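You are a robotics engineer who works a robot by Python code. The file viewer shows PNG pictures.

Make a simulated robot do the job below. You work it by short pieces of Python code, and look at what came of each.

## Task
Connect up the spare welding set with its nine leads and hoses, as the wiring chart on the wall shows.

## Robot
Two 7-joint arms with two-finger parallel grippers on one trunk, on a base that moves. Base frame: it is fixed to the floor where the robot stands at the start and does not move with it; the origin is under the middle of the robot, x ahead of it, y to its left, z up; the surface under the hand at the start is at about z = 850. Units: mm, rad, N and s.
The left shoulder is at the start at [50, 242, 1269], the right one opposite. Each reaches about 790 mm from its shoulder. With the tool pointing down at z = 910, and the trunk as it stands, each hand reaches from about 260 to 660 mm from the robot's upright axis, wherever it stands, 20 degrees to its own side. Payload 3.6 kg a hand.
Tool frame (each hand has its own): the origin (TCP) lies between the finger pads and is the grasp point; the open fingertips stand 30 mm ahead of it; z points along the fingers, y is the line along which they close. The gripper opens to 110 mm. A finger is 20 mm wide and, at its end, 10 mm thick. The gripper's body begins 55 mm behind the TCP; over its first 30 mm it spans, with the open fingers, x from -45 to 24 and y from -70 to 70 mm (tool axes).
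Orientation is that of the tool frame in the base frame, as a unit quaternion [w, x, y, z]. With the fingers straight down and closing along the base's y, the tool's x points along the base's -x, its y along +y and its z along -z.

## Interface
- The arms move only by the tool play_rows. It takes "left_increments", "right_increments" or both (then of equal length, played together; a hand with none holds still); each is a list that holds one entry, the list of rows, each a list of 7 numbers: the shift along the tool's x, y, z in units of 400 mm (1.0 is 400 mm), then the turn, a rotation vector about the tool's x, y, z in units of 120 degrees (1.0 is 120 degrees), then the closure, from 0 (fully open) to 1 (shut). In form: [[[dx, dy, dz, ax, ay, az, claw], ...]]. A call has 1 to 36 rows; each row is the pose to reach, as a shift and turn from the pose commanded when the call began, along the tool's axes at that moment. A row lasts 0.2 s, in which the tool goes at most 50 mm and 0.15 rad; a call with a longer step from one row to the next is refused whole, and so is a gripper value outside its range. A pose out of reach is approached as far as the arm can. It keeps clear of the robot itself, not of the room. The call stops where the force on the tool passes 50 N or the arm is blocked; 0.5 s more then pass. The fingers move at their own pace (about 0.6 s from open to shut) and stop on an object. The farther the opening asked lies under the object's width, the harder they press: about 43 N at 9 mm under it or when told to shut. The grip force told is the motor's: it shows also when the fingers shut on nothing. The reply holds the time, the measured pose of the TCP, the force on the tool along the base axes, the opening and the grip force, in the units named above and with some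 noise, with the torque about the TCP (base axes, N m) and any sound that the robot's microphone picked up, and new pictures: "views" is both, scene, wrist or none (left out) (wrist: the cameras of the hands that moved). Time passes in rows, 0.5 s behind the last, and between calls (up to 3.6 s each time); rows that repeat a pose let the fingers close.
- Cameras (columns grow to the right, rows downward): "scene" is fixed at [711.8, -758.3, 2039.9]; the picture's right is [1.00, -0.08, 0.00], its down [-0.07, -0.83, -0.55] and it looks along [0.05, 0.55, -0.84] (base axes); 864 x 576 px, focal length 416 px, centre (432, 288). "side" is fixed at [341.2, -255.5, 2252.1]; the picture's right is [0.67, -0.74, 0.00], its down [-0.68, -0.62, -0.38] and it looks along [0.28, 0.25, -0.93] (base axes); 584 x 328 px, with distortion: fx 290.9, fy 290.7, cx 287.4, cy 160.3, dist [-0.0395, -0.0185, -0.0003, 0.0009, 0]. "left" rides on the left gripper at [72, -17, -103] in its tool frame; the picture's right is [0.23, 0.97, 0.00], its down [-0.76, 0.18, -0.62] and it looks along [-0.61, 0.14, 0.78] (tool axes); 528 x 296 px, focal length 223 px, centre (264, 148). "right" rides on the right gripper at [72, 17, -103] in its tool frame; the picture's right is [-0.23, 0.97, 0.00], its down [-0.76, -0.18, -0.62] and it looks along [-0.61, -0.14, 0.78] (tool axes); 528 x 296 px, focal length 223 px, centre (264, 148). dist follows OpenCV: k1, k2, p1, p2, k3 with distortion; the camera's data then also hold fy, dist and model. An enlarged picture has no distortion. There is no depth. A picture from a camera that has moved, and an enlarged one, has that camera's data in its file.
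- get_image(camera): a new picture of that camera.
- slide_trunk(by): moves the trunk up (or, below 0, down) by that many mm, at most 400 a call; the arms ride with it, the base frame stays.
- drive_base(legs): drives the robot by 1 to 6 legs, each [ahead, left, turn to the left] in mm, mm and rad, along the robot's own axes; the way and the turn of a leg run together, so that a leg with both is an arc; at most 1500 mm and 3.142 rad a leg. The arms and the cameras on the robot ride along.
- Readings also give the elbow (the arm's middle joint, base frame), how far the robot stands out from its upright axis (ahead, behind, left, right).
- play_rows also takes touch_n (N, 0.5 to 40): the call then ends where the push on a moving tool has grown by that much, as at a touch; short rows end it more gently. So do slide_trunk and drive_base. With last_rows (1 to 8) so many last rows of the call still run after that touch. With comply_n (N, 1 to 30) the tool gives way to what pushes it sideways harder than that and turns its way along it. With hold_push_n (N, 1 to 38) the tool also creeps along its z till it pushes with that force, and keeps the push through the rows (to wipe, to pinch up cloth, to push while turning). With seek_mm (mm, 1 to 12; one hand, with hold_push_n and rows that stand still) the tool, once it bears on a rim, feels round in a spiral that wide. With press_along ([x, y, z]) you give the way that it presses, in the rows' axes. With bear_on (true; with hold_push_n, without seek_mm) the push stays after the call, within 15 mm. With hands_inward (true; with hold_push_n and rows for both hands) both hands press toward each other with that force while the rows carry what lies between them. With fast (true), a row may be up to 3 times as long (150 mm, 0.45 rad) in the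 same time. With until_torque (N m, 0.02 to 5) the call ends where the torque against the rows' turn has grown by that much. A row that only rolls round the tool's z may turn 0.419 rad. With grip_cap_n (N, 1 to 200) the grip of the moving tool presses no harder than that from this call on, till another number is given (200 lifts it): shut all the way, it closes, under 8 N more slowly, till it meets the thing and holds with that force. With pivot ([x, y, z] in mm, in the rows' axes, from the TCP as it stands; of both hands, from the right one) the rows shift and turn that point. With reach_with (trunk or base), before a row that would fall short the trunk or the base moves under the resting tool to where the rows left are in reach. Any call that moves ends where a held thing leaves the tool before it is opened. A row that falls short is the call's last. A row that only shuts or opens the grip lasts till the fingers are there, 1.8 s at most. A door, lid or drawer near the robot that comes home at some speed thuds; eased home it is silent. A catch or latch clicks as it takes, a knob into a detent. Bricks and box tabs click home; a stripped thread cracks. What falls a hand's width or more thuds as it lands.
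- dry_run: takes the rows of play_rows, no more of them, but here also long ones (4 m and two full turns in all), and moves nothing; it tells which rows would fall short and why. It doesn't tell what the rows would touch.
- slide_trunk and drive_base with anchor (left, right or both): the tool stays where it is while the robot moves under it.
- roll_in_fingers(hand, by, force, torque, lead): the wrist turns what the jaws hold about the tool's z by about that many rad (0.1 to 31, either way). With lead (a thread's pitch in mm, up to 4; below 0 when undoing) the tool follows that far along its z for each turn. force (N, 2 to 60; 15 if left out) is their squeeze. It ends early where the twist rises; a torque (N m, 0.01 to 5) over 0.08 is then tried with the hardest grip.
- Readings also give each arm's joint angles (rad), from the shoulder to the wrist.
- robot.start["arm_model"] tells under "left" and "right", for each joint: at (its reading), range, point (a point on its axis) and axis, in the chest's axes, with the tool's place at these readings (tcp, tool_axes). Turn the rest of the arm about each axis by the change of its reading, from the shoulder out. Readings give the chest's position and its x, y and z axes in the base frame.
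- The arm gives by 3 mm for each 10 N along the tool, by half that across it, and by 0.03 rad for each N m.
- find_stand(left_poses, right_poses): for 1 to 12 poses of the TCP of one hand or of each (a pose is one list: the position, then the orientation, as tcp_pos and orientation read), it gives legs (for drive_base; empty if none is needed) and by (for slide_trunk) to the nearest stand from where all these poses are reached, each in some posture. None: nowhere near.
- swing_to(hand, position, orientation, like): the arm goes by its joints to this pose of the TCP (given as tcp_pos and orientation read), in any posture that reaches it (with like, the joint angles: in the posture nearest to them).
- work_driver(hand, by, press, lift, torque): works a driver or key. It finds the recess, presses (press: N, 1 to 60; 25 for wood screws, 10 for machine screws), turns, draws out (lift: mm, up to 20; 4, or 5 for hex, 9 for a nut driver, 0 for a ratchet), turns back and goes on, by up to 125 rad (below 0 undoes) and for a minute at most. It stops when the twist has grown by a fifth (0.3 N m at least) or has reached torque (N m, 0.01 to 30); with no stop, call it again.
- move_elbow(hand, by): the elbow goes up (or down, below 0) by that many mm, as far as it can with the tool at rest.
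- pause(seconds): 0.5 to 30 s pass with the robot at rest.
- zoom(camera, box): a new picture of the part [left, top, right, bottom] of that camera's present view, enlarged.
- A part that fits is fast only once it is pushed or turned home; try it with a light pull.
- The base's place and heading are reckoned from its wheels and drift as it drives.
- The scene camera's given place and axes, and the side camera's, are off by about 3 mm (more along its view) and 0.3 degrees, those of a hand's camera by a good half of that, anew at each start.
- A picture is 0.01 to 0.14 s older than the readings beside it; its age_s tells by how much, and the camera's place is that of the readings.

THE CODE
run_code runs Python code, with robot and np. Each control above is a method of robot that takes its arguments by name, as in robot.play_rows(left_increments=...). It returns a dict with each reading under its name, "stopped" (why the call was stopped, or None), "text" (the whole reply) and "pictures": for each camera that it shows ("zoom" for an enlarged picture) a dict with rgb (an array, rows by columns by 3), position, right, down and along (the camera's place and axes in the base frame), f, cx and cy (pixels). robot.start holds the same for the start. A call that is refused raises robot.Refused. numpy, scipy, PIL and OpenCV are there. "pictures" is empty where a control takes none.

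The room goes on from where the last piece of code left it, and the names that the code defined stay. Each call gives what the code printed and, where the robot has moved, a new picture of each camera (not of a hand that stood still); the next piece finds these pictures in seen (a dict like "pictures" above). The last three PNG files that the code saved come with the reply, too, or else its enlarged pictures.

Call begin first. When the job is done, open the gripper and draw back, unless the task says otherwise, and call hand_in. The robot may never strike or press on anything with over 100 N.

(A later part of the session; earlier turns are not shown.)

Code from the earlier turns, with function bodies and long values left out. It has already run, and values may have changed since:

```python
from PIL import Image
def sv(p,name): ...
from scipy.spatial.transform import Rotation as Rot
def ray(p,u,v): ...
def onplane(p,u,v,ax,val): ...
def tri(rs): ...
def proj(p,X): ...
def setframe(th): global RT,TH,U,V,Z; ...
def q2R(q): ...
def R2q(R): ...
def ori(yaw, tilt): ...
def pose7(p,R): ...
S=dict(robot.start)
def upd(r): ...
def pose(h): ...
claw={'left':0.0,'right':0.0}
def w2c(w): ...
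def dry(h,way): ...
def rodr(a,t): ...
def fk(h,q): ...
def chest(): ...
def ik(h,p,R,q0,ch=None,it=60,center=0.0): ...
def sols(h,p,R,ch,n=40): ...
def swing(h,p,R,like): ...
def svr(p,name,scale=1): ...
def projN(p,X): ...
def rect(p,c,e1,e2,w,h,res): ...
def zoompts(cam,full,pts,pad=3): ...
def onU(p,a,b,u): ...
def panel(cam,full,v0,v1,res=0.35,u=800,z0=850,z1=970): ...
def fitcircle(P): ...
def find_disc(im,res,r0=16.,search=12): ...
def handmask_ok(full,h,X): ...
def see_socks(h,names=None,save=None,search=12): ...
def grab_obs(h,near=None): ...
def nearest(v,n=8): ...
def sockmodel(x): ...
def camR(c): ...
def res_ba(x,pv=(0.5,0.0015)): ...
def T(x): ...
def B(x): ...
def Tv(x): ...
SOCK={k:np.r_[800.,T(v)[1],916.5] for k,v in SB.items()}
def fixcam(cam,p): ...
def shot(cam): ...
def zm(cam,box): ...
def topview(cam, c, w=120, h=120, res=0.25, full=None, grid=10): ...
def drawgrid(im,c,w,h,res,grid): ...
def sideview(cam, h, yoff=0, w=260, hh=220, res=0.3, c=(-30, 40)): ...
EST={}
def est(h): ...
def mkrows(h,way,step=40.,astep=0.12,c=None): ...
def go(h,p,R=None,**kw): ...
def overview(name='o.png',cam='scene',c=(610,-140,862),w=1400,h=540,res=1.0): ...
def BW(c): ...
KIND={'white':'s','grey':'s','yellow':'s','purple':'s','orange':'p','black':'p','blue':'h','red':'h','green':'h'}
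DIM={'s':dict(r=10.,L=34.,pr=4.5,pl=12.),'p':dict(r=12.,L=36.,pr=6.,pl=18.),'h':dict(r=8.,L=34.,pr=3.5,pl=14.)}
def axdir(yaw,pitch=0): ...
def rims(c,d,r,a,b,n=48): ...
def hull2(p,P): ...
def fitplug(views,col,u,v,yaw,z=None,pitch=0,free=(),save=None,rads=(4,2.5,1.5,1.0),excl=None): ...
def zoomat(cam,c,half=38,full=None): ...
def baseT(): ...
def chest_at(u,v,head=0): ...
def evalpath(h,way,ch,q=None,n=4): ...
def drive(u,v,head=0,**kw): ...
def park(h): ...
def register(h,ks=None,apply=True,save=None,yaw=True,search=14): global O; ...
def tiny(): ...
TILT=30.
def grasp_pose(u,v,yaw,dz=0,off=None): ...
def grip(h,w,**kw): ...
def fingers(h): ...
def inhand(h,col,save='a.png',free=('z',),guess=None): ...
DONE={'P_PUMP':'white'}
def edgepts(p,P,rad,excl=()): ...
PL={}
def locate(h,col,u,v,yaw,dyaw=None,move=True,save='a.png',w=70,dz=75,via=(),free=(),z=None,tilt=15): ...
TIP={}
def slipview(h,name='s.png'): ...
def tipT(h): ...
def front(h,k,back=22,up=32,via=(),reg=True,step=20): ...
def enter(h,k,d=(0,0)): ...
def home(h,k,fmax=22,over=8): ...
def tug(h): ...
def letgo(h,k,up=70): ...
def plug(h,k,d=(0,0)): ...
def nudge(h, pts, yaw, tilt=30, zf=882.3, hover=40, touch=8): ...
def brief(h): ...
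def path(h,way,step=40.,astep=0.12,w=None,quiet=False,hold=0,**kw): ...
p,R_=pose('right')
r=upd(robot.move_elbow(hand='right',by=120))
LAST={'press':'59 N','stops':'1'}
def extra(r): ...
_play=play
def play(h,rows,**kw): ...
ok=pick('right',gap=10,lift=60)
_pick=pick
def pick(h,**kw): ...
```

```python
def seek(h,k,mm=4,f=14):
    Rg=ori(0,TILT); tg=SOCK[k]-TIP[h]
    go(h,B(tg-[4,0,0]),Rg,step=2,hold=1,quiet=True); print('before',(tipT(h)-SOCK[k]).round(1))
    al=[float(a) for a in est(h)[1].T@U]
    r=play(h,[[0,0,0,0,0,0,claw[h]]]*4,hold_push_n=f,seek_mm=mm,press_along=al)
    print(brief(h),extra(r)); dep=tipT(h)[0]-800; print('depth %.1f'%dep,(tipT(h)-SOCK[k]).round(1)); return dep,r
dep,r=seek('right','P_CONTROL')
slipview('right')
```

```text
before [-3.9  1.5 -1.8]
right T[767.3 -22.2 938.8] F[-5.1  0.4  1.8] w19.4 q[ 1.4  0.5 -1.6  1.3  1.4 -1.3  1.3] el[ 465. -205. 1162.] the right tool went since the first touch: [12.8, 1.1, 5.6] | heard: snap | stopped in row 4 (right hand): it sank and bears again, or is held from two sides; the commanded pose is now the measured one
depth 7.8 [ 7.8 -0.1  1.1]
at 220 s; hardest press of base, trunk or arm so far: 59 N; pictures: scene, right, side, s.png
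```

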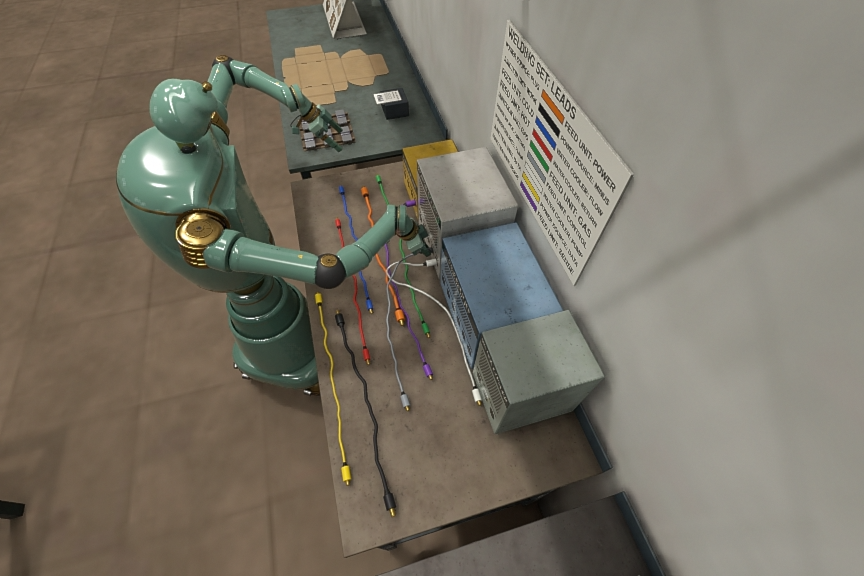

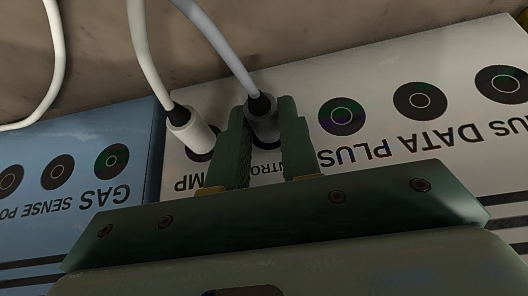

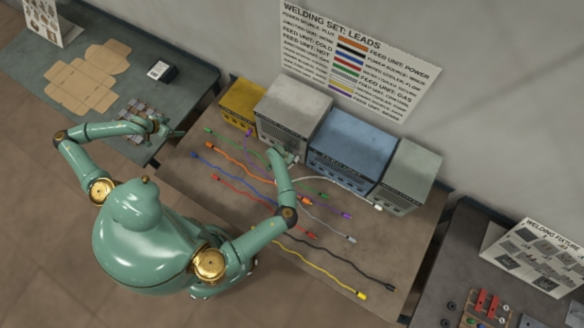

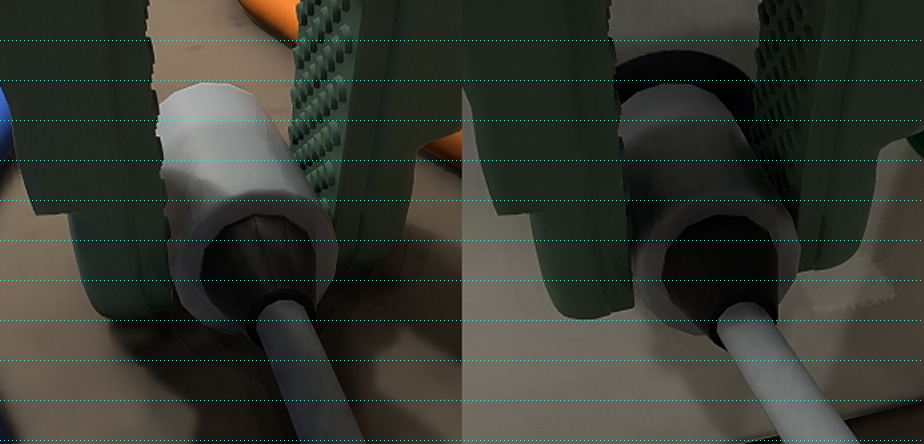

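```python
def dori(h):
    return np.degrees(Tv(Rot.from_matrix(pose(h)[1]@ori(0,TILT).T).as_rotvec())).round(1)
print(dori('right'))
def press(h,f=16,d=7):
    p,R_=pose(h); r=go(h,p+U*d,R_,step=0.8,touch_n=f); print('depth %.1f'%(tipT(h)[0]-800),dori(h)); return r
def tug(h):
    pe,Rg=est(h); pe=T(pe); pm=T(pose(h)[0]); F=Tv(S[h+'_ft_force']); u0=pm[0]+F[0]*0.1; d0=tipT(h)[0]
    uc=u0-1.0; go(h,B([uc,pe[1],pe[2]]),Rg,step=1.5,hold=2,quiet=True); F1=Tv(S[h+'_ft_force'])[0]
    for i in range(4):
        if F1>3.5: break
        uc-=1.2; go(h,B([uc,pe[1],pe[2]]),Rg,step=1.5,hold=2,quiet=True); F1=Tv(S[h+'_ft_force'])[0]
    print('pull %.1f N, depth %.1f (pushed %.1f)'%(F1,tipT(h)[0]-800,d0-800))
    go(h,B([uc+F1*0.4+0.5,pe[1],pe[2]]),Rg,step=1.5,hold=1,quiet=True)
    return F1>3.5
press('right')
if tug('right'): letgo('right','P_CONTROL')
svr(zoomat('right',SOCK['P_CONTROL']-[15,20,0],70),'a.png',2)
sv(zoomat('side',SOCK['P_CONTROL']-[15,20,0],90),'b.png')
```

```text
[0.4 3.8 0.5]
right T[767.5 -22.1 939.1] F[-8.9 -0.7  3.4] w19.4 q[ 1.4  0.5 -1.6  1.2  1.4 -1.3  1.2] el[ 467. -202. 1159.] err 6.8mm 0.4deg stopped in row 9 (right hand): TOUCH
depth 7.9 [0.3 4.1 0.3]
pull 7.0 N, depth 7.8 (pushed 7.9)
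right T[769.2 -22.5 937.6] F[ 0.1 -0.4  0.3] w29.3 q[ 1.4  0.5 -1.6  1.2  1.4 -1.3  1.3] el[ 466. -203. 1159.]
at 229 s; hardest press of base, trunk or arm so far: 59 N; pictures: scene, right, side, a.png, b.png
```

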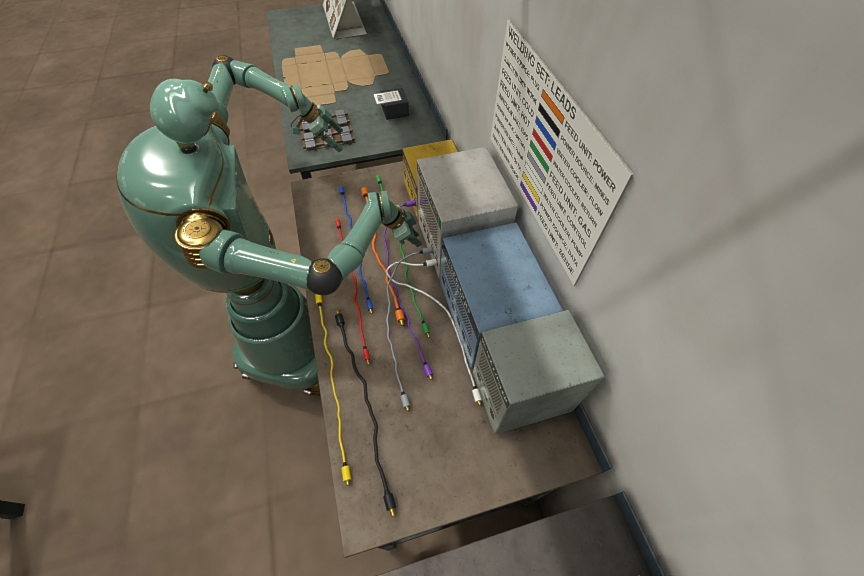

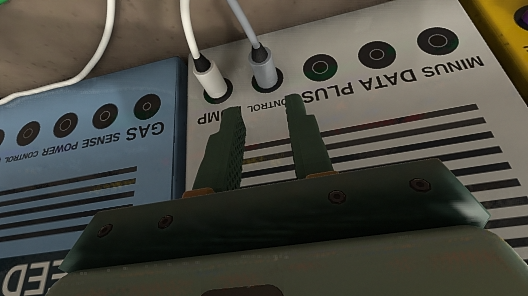

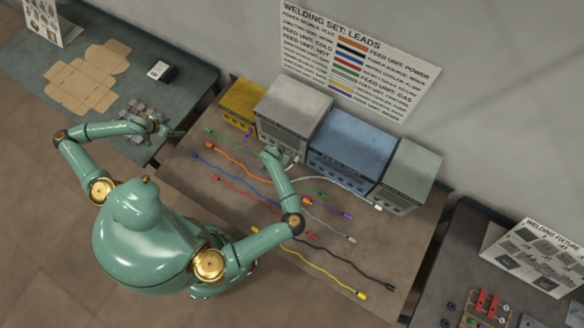

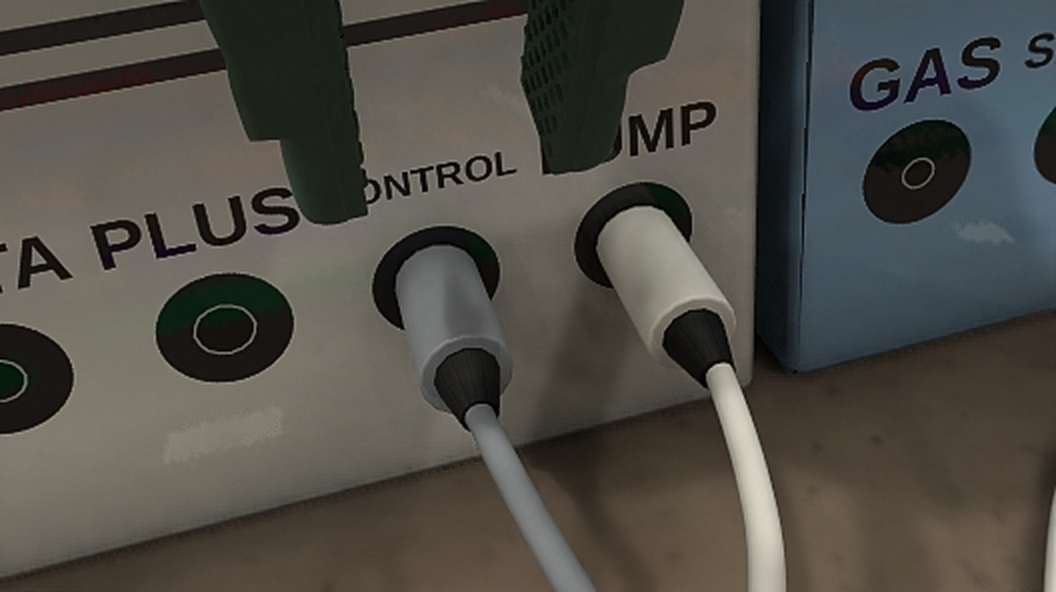

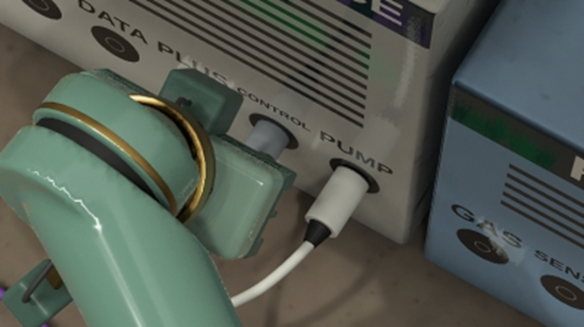

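```python
park('right')
sv(zoomat('scene',SOCK['P_CONTROL']-[15,20,0],90),'a.png')
zb=zm('scene',[220,280,340,410]); sv(zb,'b.png')
zs=zm('side',[170,180,290,300]); sv(zs,'c.png')
print(baseT())
for vb in (250,300,350):
  for nm,w in [('or',[(B([620,340,970]),ori(55,15)),(B([636,357,882]),ori(90,30)),(B([700,200,970]),ori(30,30)),(B([770,30,935]),ori(0,30))]),('gr',[(B([690,410,970]),ori(50,15)),(B([706,422,882]),ori(81,30)),(B([720,330,970]),ori(30,30)),(B([770,264,935]),ori(0,30))])]:
    print(vb,nm,[tuple(float(a) for a in o) for o in evalpath('right',w,chest_at(125,vb),q=[1.3,0.8,-1.5,1.6,1.4,-1.3,0.5])])
```

```text
(array([122.93 , 158.182,   0.   ]), np.float64(-0.6091948226507278))
250 or [(0.0, 0.42, 1.35, 1155.0), (0.0, 0.41, 1.05, 1087.0), (0.0, 0.82, 1.58, 1135.0), (0.0, 0.98, 1.35, 1125.0)]
250 gr [(65.8, 0.0, 0.39, 1182.0), (103.0, 0.0, 0.1, 1133.0), (1347.5, 0.0, 0.03, 1514.0), (1432.1, 0.0, 0.03, 1528.0)]
300 or [(0.0, 0.58, 1.5, 1153.0), (0.0, 0.56, 1.21, 1078.0), (0.0, 0.87, 1.65, 1128.0), (0.0, 1.07, 1.35, 1123.0)]
300 gr [(0.0, 0.21, 0.83, 1170.0), (0.0, 0.09, 0.33, 1126.0), (0.0, 0.57, 1.3, 1154.0), (0.0, 0.52, 1.07, 1135.0)]
350 or [(0.0, 0.73, 1.63, 1153.0), (0.0, 0.7, 1.33, 1074.0), (0.0, 0.83, 1.69, 1126.0), (0.0, 1.15, 1.32, 1124.0)]
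350 gr [(0.0, 0.4, 1.07, 1162.0), (0.0, 0.35, 0.74, 1104.0), (0.0, 0.71, 1.42, 1144.0), (0.0, 0.66, 1.2, 1128.0)]
at 231 s; hardest press of base, trunk or arm so far: 59 N; pictures: scene, right, side, a.png, b.png, c.png
```

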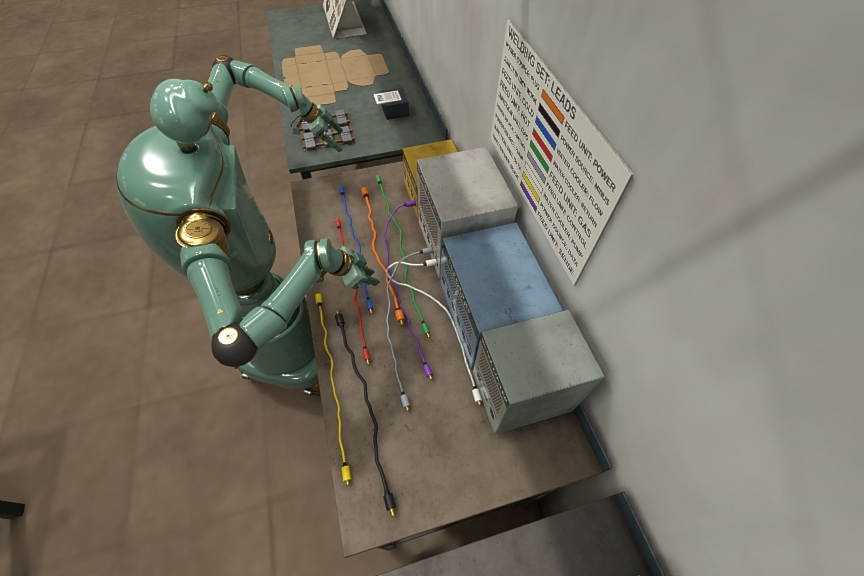

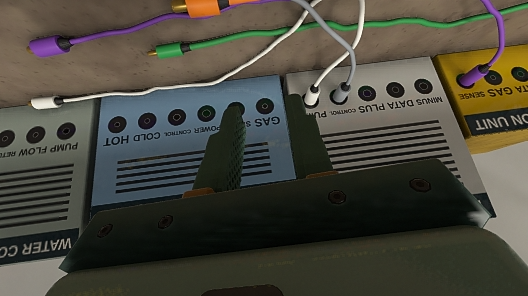

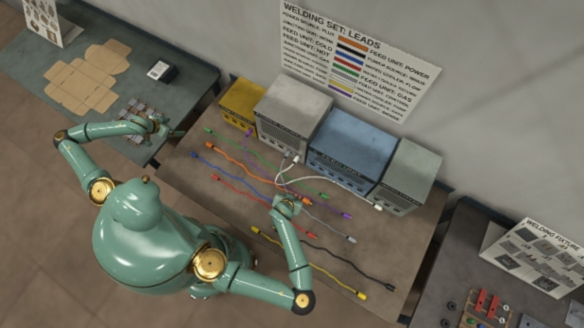

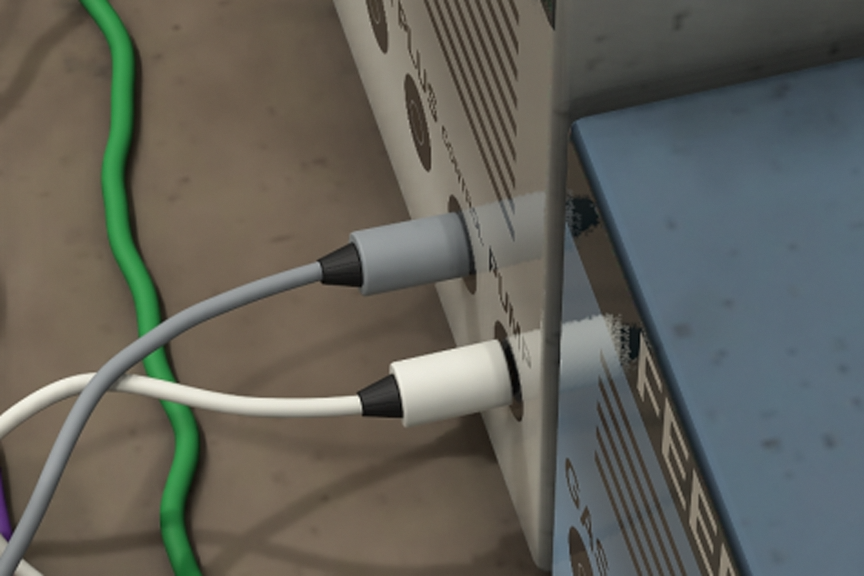

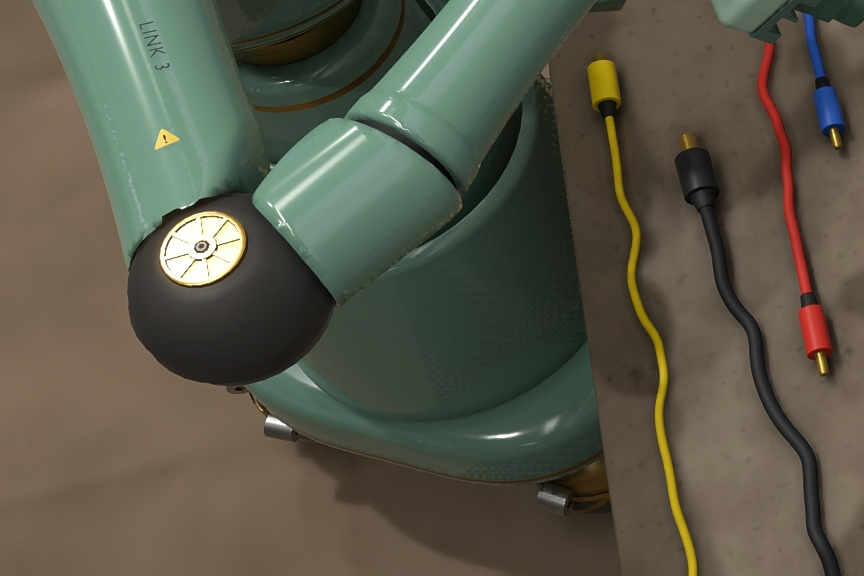

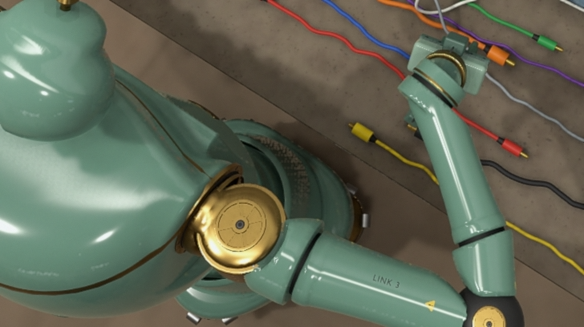

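```python
drive(125,380)
go('right',B([660,280,990]),ori(0,35),w=100,quiet=True)
register('right',[n for n in nearest(270,7) if n not in DONE])
x=locate('right','green',706,435,83,dz=80)
im,_=topview('right',[690,410,858],200,130,0.2); Image.fromarray(im).save('b.png')
```

```text
base [129.1 374.1   0. ] -0.44  
register right n=4 du -1.28 dv -0.47 dyaw 0.05 dz -0.57 rms 0.18
plug green [702.4 436.1 861.4  90.8  -0. ] rms 0.37
at 237 s; hardest press of base, trunk or arm so far: 59 N; pictures: scene, right, left, side, a.png, b.png
```

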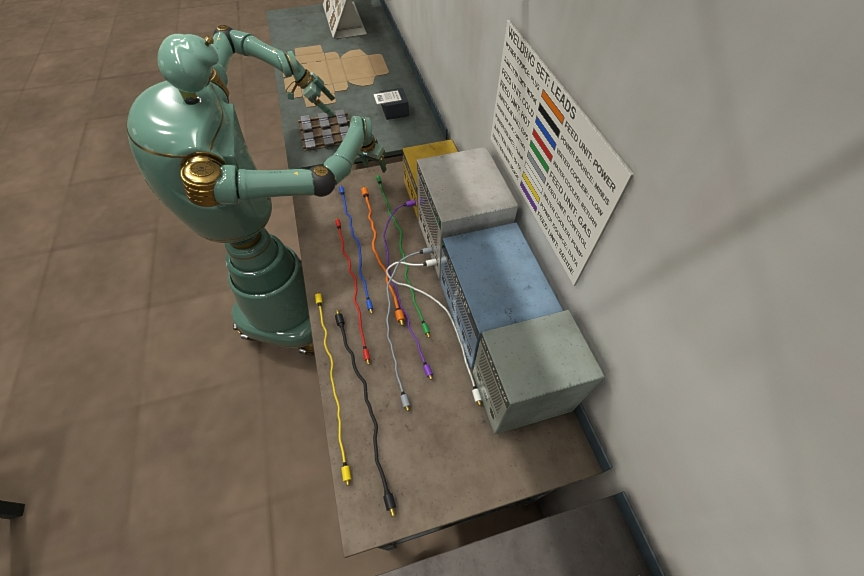

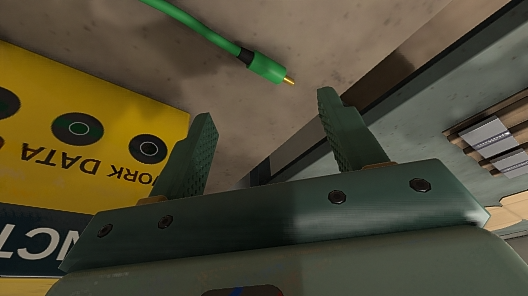

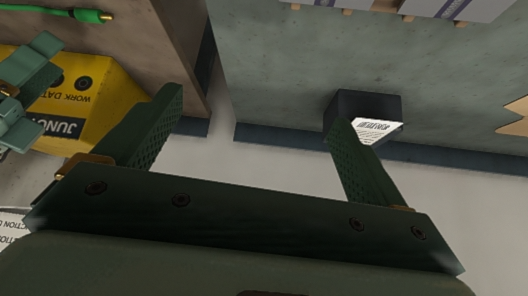

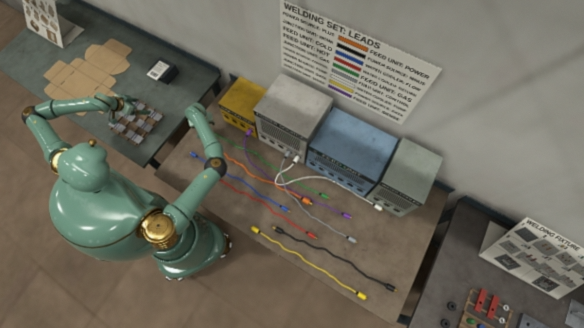

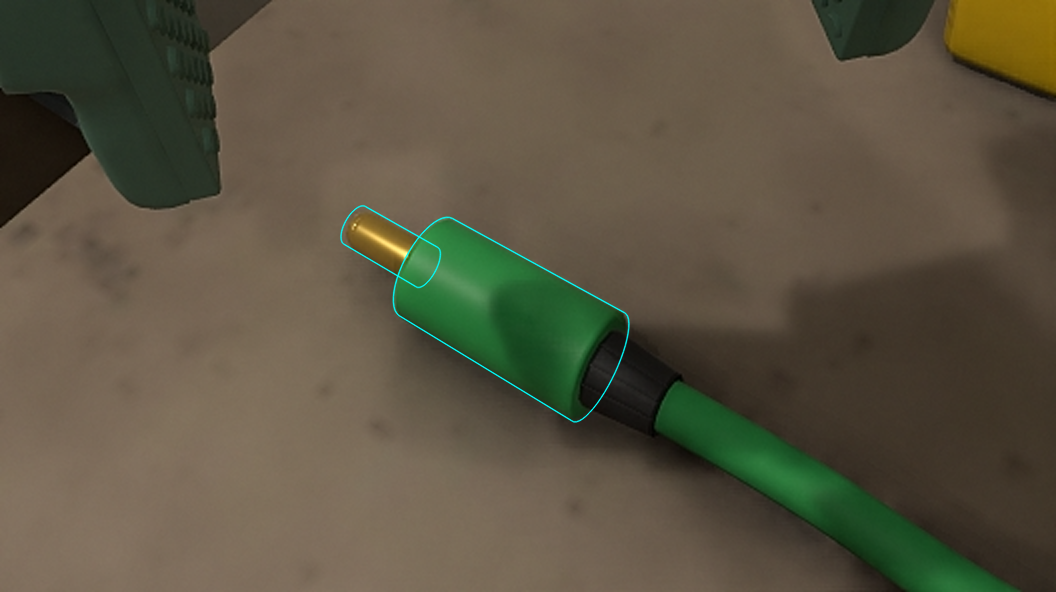

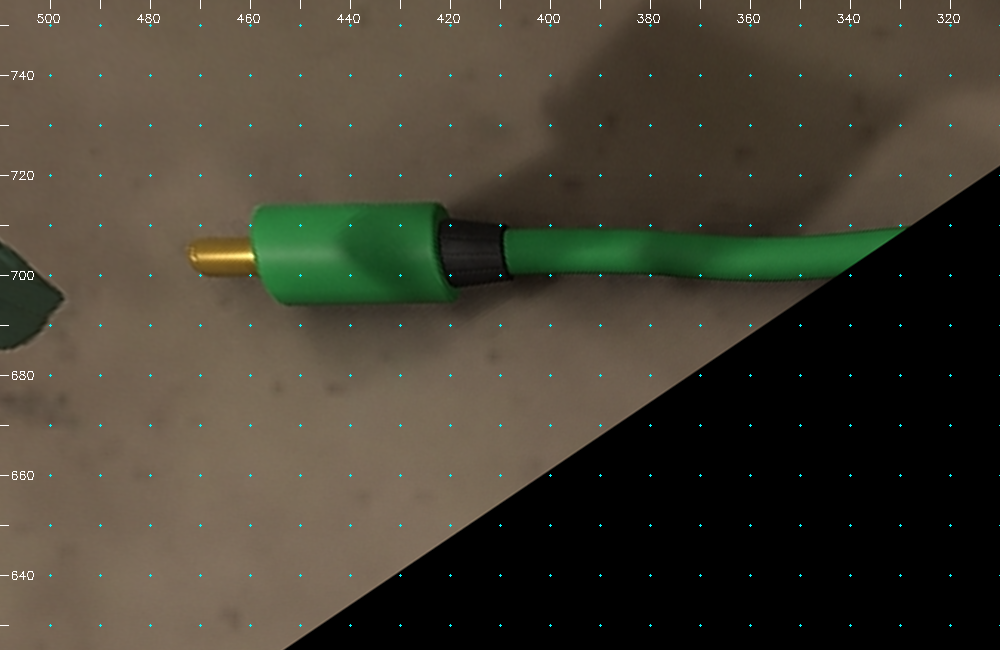

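```python
def enter(h,k,d=(0,0)):
    D=DIM[KIND[PL[h][0]]]; Rg=ori(0,TILT); goal=SOCK[k]+[0,d[0],d[1]]; tg=goal-TIP[h]; c=np.zeros(3)
    go(h,B(tg-[20,0,0]),Rg,step=10,quiet=True)
    for b in (13,8,4):
        go(h,B(tg+c-[b,0,0]),Rg,step=2.5,quiet=True,touch_n=7); e=tipT(h)-goal; c[1:]-=0.45*e[1:]
    print('before',e.round(1),dori(h))
    r=go(h,B(tg+c+[D['pl']+1,0,0]),Rg,step=1.2,touch_n=7,quiet=True); dep=tipT(h)[0]-800; print('depth %.1f of %.0f'%(dep,D['pl']),(tipT(h)-SOCK[k]).round(1))
    return dep,r
def plug(h,k,d=(0,0)):
    dep,r=enter(h,k,d); s=('snap' in r['text'])
    if dep<3.5 and not s:
        dep,r=seek(h,k); s=('snap' in r['text'])
        if dep<3.5: print('NOT entered'); return False
        s=('snap' in press(h,18,7+max(0,DIM[KIND[PL[h][0]]]['pl']-dep-3))['text']) or s
    else: s=home(h,k) or s
    if not s: print('NO snap'); return False
    if not tug(h): print('does NOT hold'); return False
    letgo(h,k); return True
ok=pick('right',gyaw=84,gap=11,lift=50)
if ok:
    front('right','J_GAS',via=[(B([700,380,960]),ori(50,30)),(B([715,300,970]),ori(10,30))],up=36); print(brief('right'))
    slipview('right'); overview('b.png',w=1401)
```

```text
right T[700.4 424.2 881.1] F[-1.  -0.4  1.9] w31.5 q[ 1.2  0.  -1.2  0.8  1.7 -1.3 -0.5] el[ 464.  152. 1092.] err 3.2mm 0.1deg stopped in row 8 (right hand): TOUCH
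right T[702.7 424.6 883.3] F[-0.2 -0.2  0.1] w16.3 q[ 1.2  0.  -1.2  0.8  1.7 -1.3 -0.5] el[ 465.  157. 1095.] 
touch z 881.1 tip [ 44.5   0.  -21.2]
register right n=5 du 0.58 dv 0.66 dyaw -0.07 dz 0.93 rms 0.23
right T[732.6 263.3 973.5] F[-0.4 -0.2 -0.7] w16.3 q[ 1.3  0.4 -1.3  1.5  1.3 -1.6  1.5] el[ 463.   31. 1133.]
at 251 s; hardest press of base, trunk or arm so far: 59 N; pictures: scene, right, side, s.png, b.png
```

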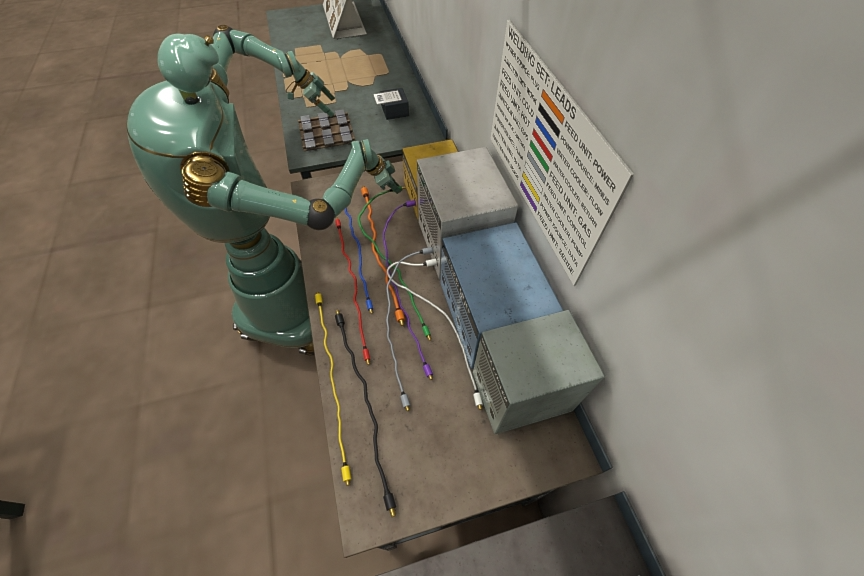

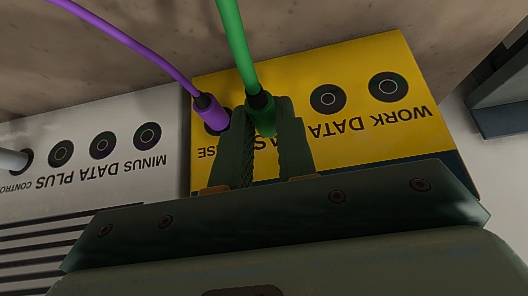

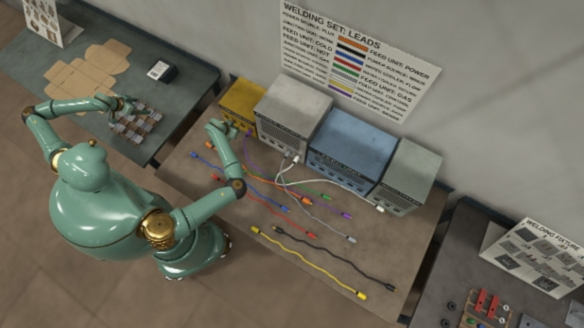

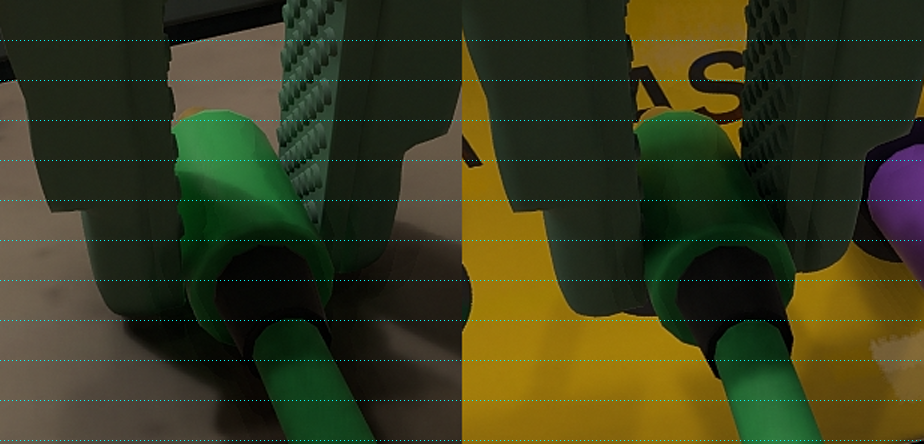

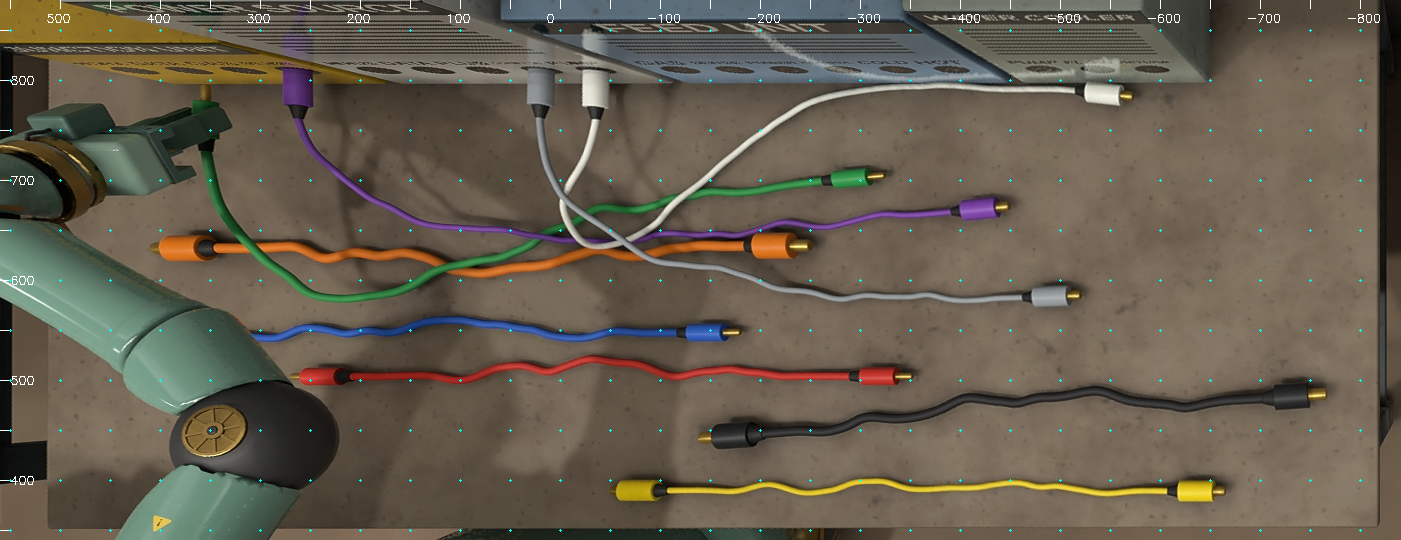

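```python
print(plug('right','J_GAS'))
svr(zoomat('right',SOCK['J_GAS']-[15,20,0],70),'a.png',2)
```

```text
before [-3.1  1.   0.6] [ 0.2 -0.2 -0.2]
right T[763.8 264.1 937.2] F[-1.3  1.8 -0.7] w16.3 q[ 1.3  0.3 -1.3  1.3  1.2 -1.4  1.4] el[ 467.   57. 1123.] err 8.8mm 0.2deg stopped in row 14 (right hand): TOUCH
depth 8.2 of 16 [ 8.2 -0.1 -0. ]
right T[770.5 265.  938.7] F[-8.3 -0.1 -0.5] w16.3 q[ 1.3  0.3 -1.3  1.2  1.2 -1.4  1.3] el[ 470.   62. 1125.] err 9.3mm 0.7deg heard: snap | stopped in row 20 (right hand): TOUCH
depth 14.7 of 16
right T[770.  264.7 938.2] F[ 4.5  3.5 -3.9] w16.3 q[ 1.3  0.3 -1.3  1.2  1.2 -1.4  1.4] el[ 470.   61. 1122.] err 5.0mm 0.9deg 
pull 4.5 N, depth 14.6 (pushed 14.7)
right T[769.6 264.4 938.2] F[ 0.2 -0.   0.5] w26.1 q[ 1.3  0.3 -1.3  1.2  1.2 -1.4  1.4] el[ 469.   60. 1122.] 
True
at 271 s; hardest press of base, trunk or arm so far: 59 N; pictures: scene, right, side, a.png
```

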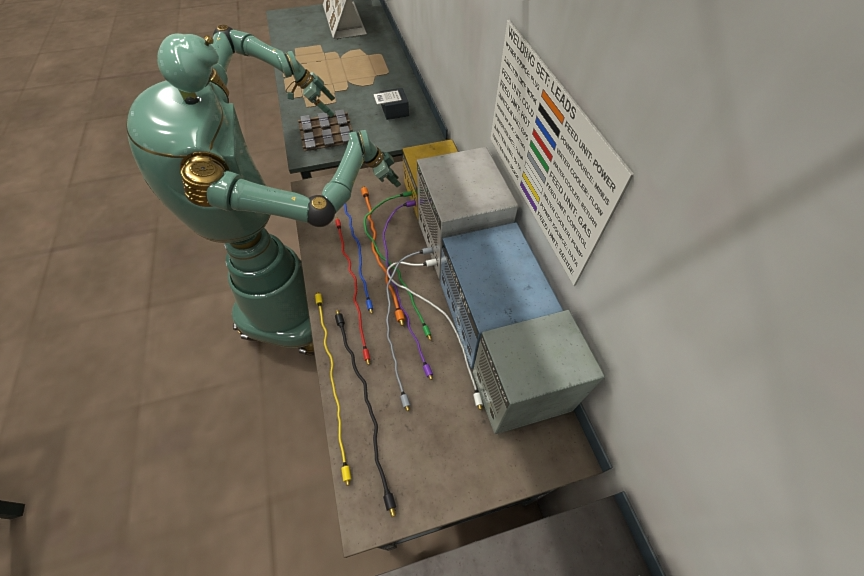

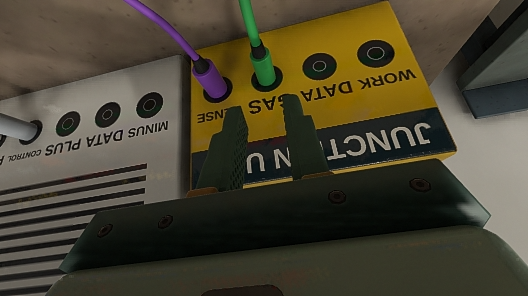

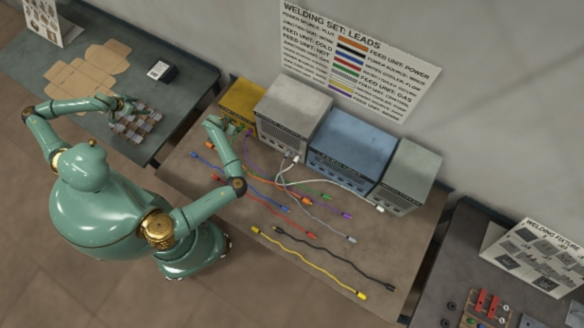

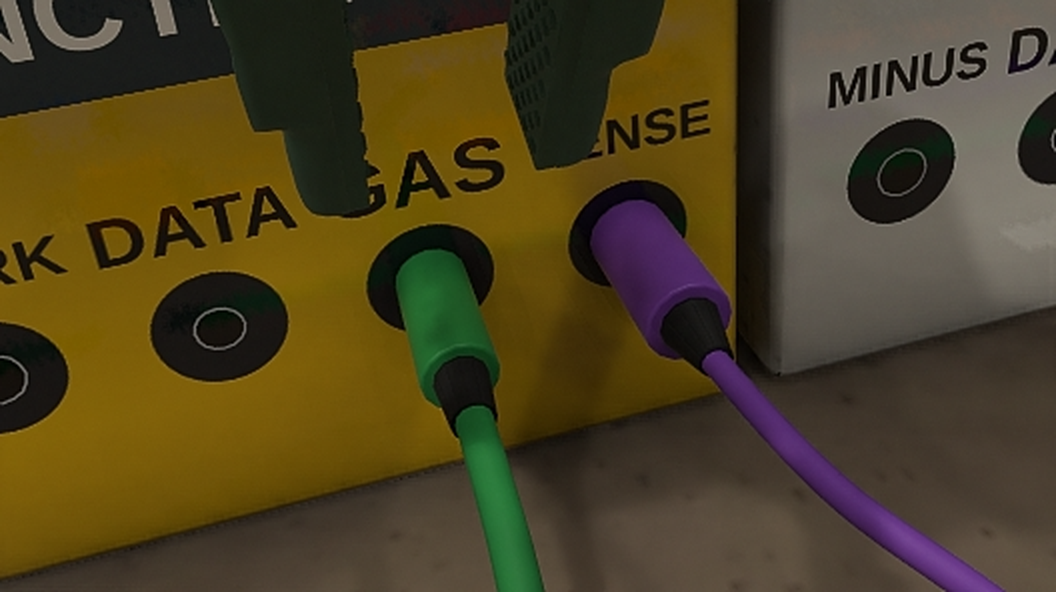

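```python
x=locate('right','orange',636,370,90,via=[(B([660,320,1010]),ori(25,22))],dz=90,w=80)
overview('b.png',w=1401);
```

```text
plug orange [633.9 369.  865.4  90.2  -0. ] rms 0.49
at 273 s; hardest press of base, trunk or arm so far: 59 N; pictures: scene, right, side, a.png, b.png
```

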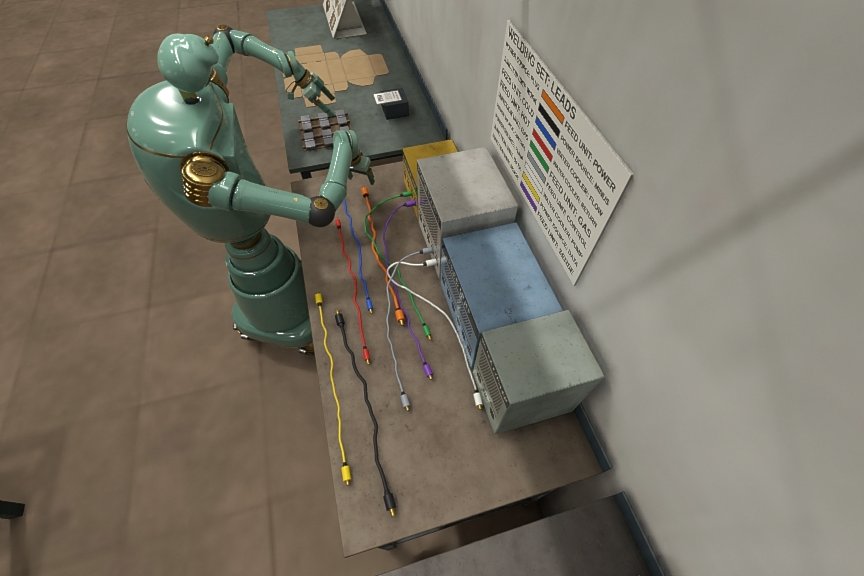

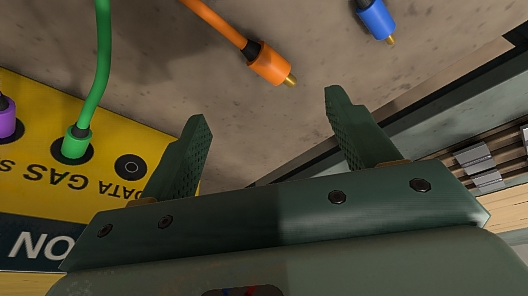

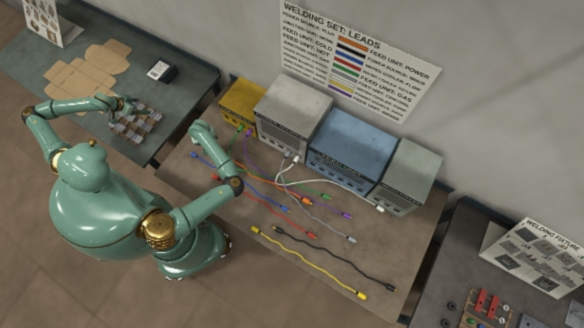

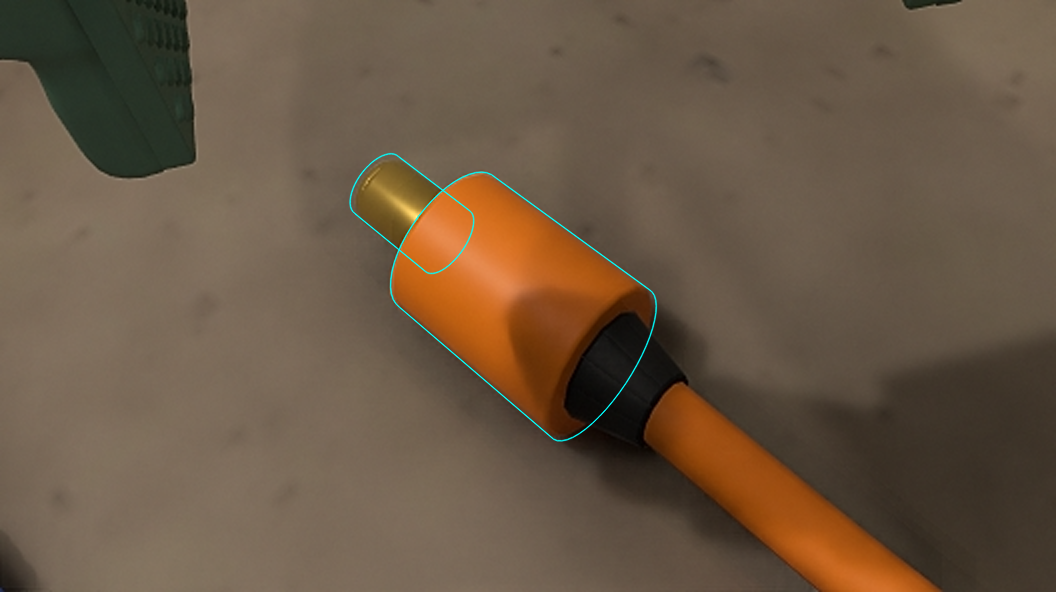

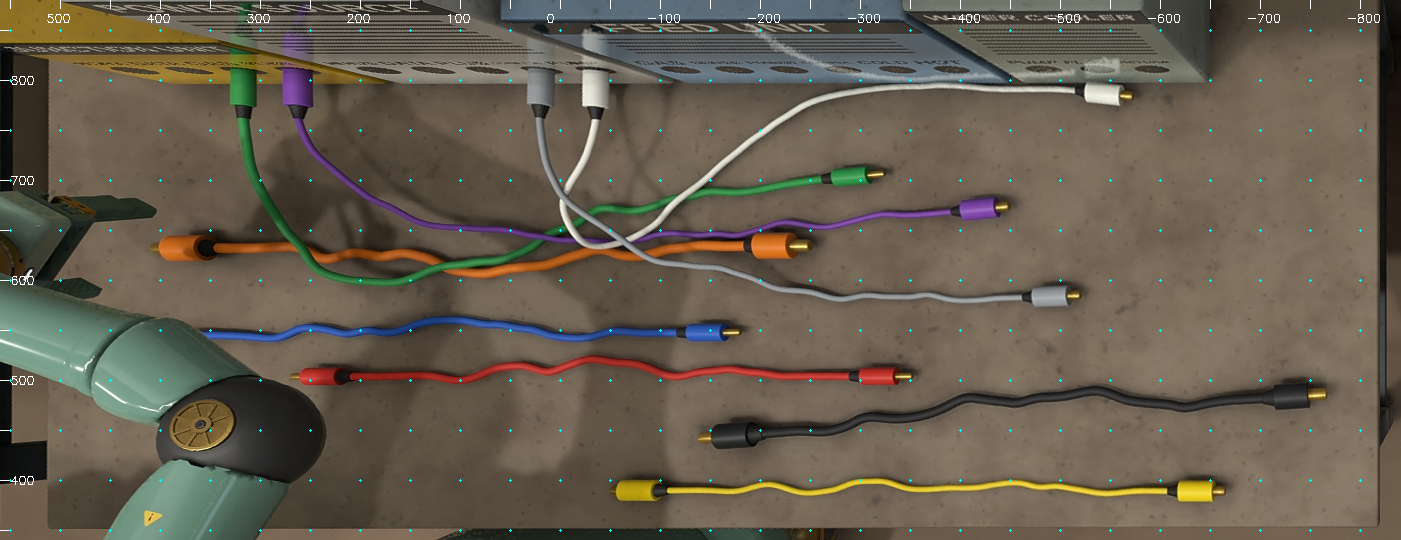

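```python
ok=pick('right',gap=11,lift=22)
if ok:
    path('right',[(B([520,335,905]),ori(90,30))],step=12,astep=0.08)
    path('right',[(B([520,310,975]),ori(75,30))],step=12,astep=0.08)
    slipview('right'); overview('b.png',w=1401)
```

```text
right T[634.5 356.7 880.2] F[-0.7 -0.2  1.6] w37.3 q[ 1.   0.3 -1.1  1.4  1.7 -1.4 -0.3] el[ 431.   56. 1056.] err 2.3mm 0.3deg stopped in row 9 (right hand): TOUCH
right T[635.  356.5 882. ] F[ 0.  -0.3  0.4] w24.6 q[ 1.   0.3 -1.1  1.4  1.7 -1.4 -0.4] el[ 430.   56. 1056.] 
touch z 880.2 tip [ 47.5   0.  -16.8]
right T[518.9 333.3 905. ] F[ 0.   0.6 -1.1] w24.6 q[ 0.9  0.6 -1.2  1.9  1.6 -1.4 -0. ] el[ 393.  -18. 1054.] err 2.0mm 0.4deg 
right T[520.  309.4 974.5] F[ 0.7 -0.4 -0.8] w24.6 q[ 1.   0.7 -1.2  2.2  1.6 -1.5  0.4] el[ 395.  -49. 1089.] err 0.8mm 0.3deg
at 286 s; hardest press of base, trunk or arm so far: 59 N; pictures: scene, right, side, s.png, b.png
```

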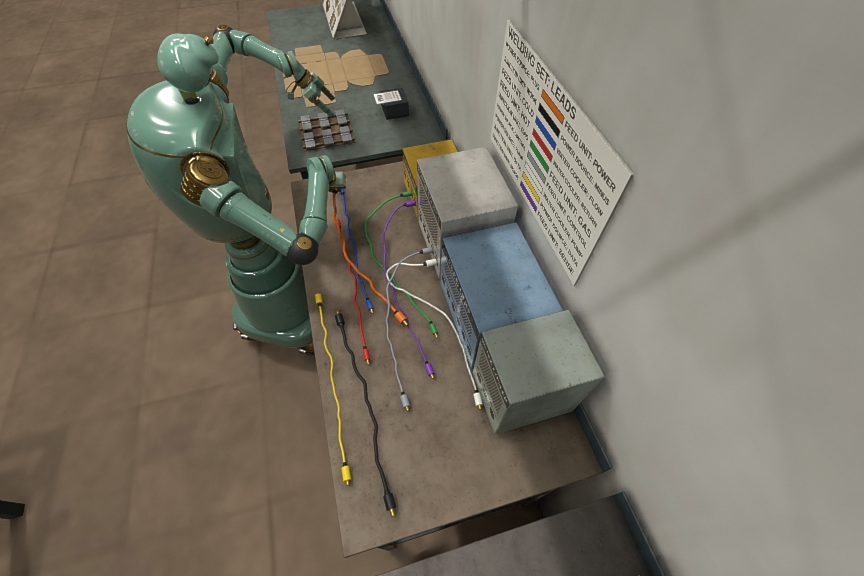

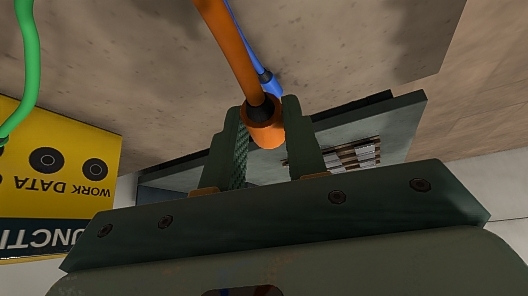

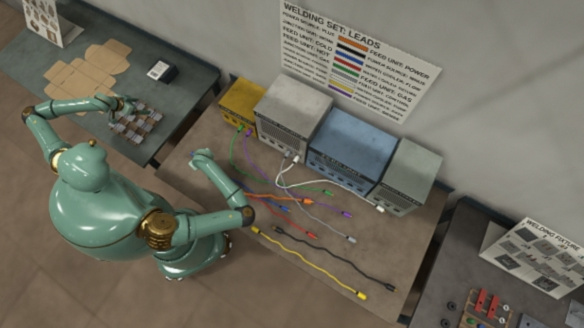

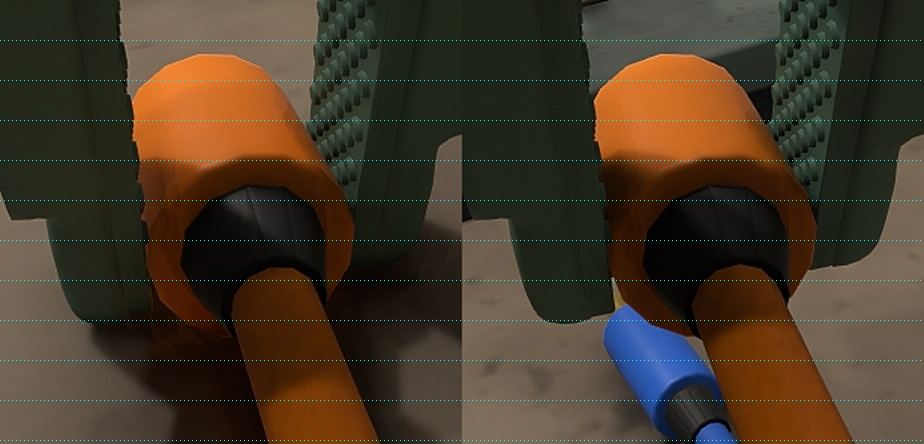

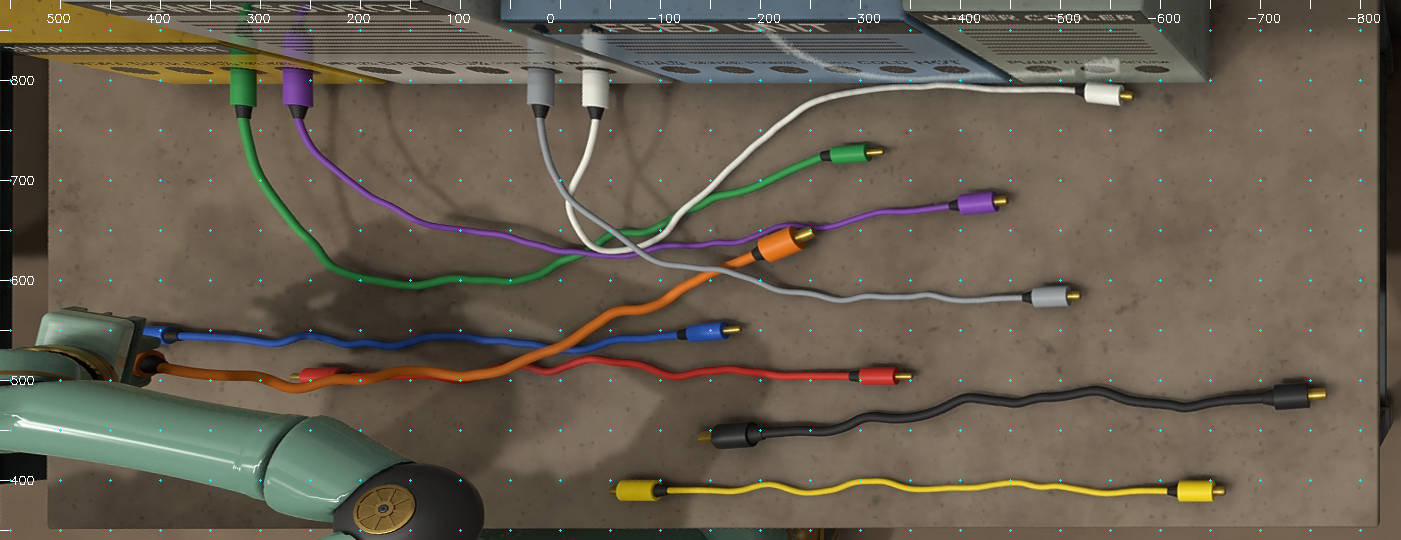

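```python
front('right','P_PLUS',via=[(B([640,250,990]),ori(45,30)),(B([715,120,985]),ori(10,30))],up=36,step=16); print(brief('right'))
slipview('right'); overview('b.png',w=1401);
```

```text
register right n=3 du -0.18 dv 0.22 dyaw 0.07 dz 1.18 rms 0.34
right T[730.5  29.8 968.8] F[ 0.1  0.5 -1.3] w24.6 q[ 1.1  0.9 -1.   1.5  1.3 -1.4  1. ] el[ 374.  -91. 1122.]
at 292 s; hardest press of base, trunk or arm so far: 59 N; pictures: scene, right, side, s.png, b.png
```

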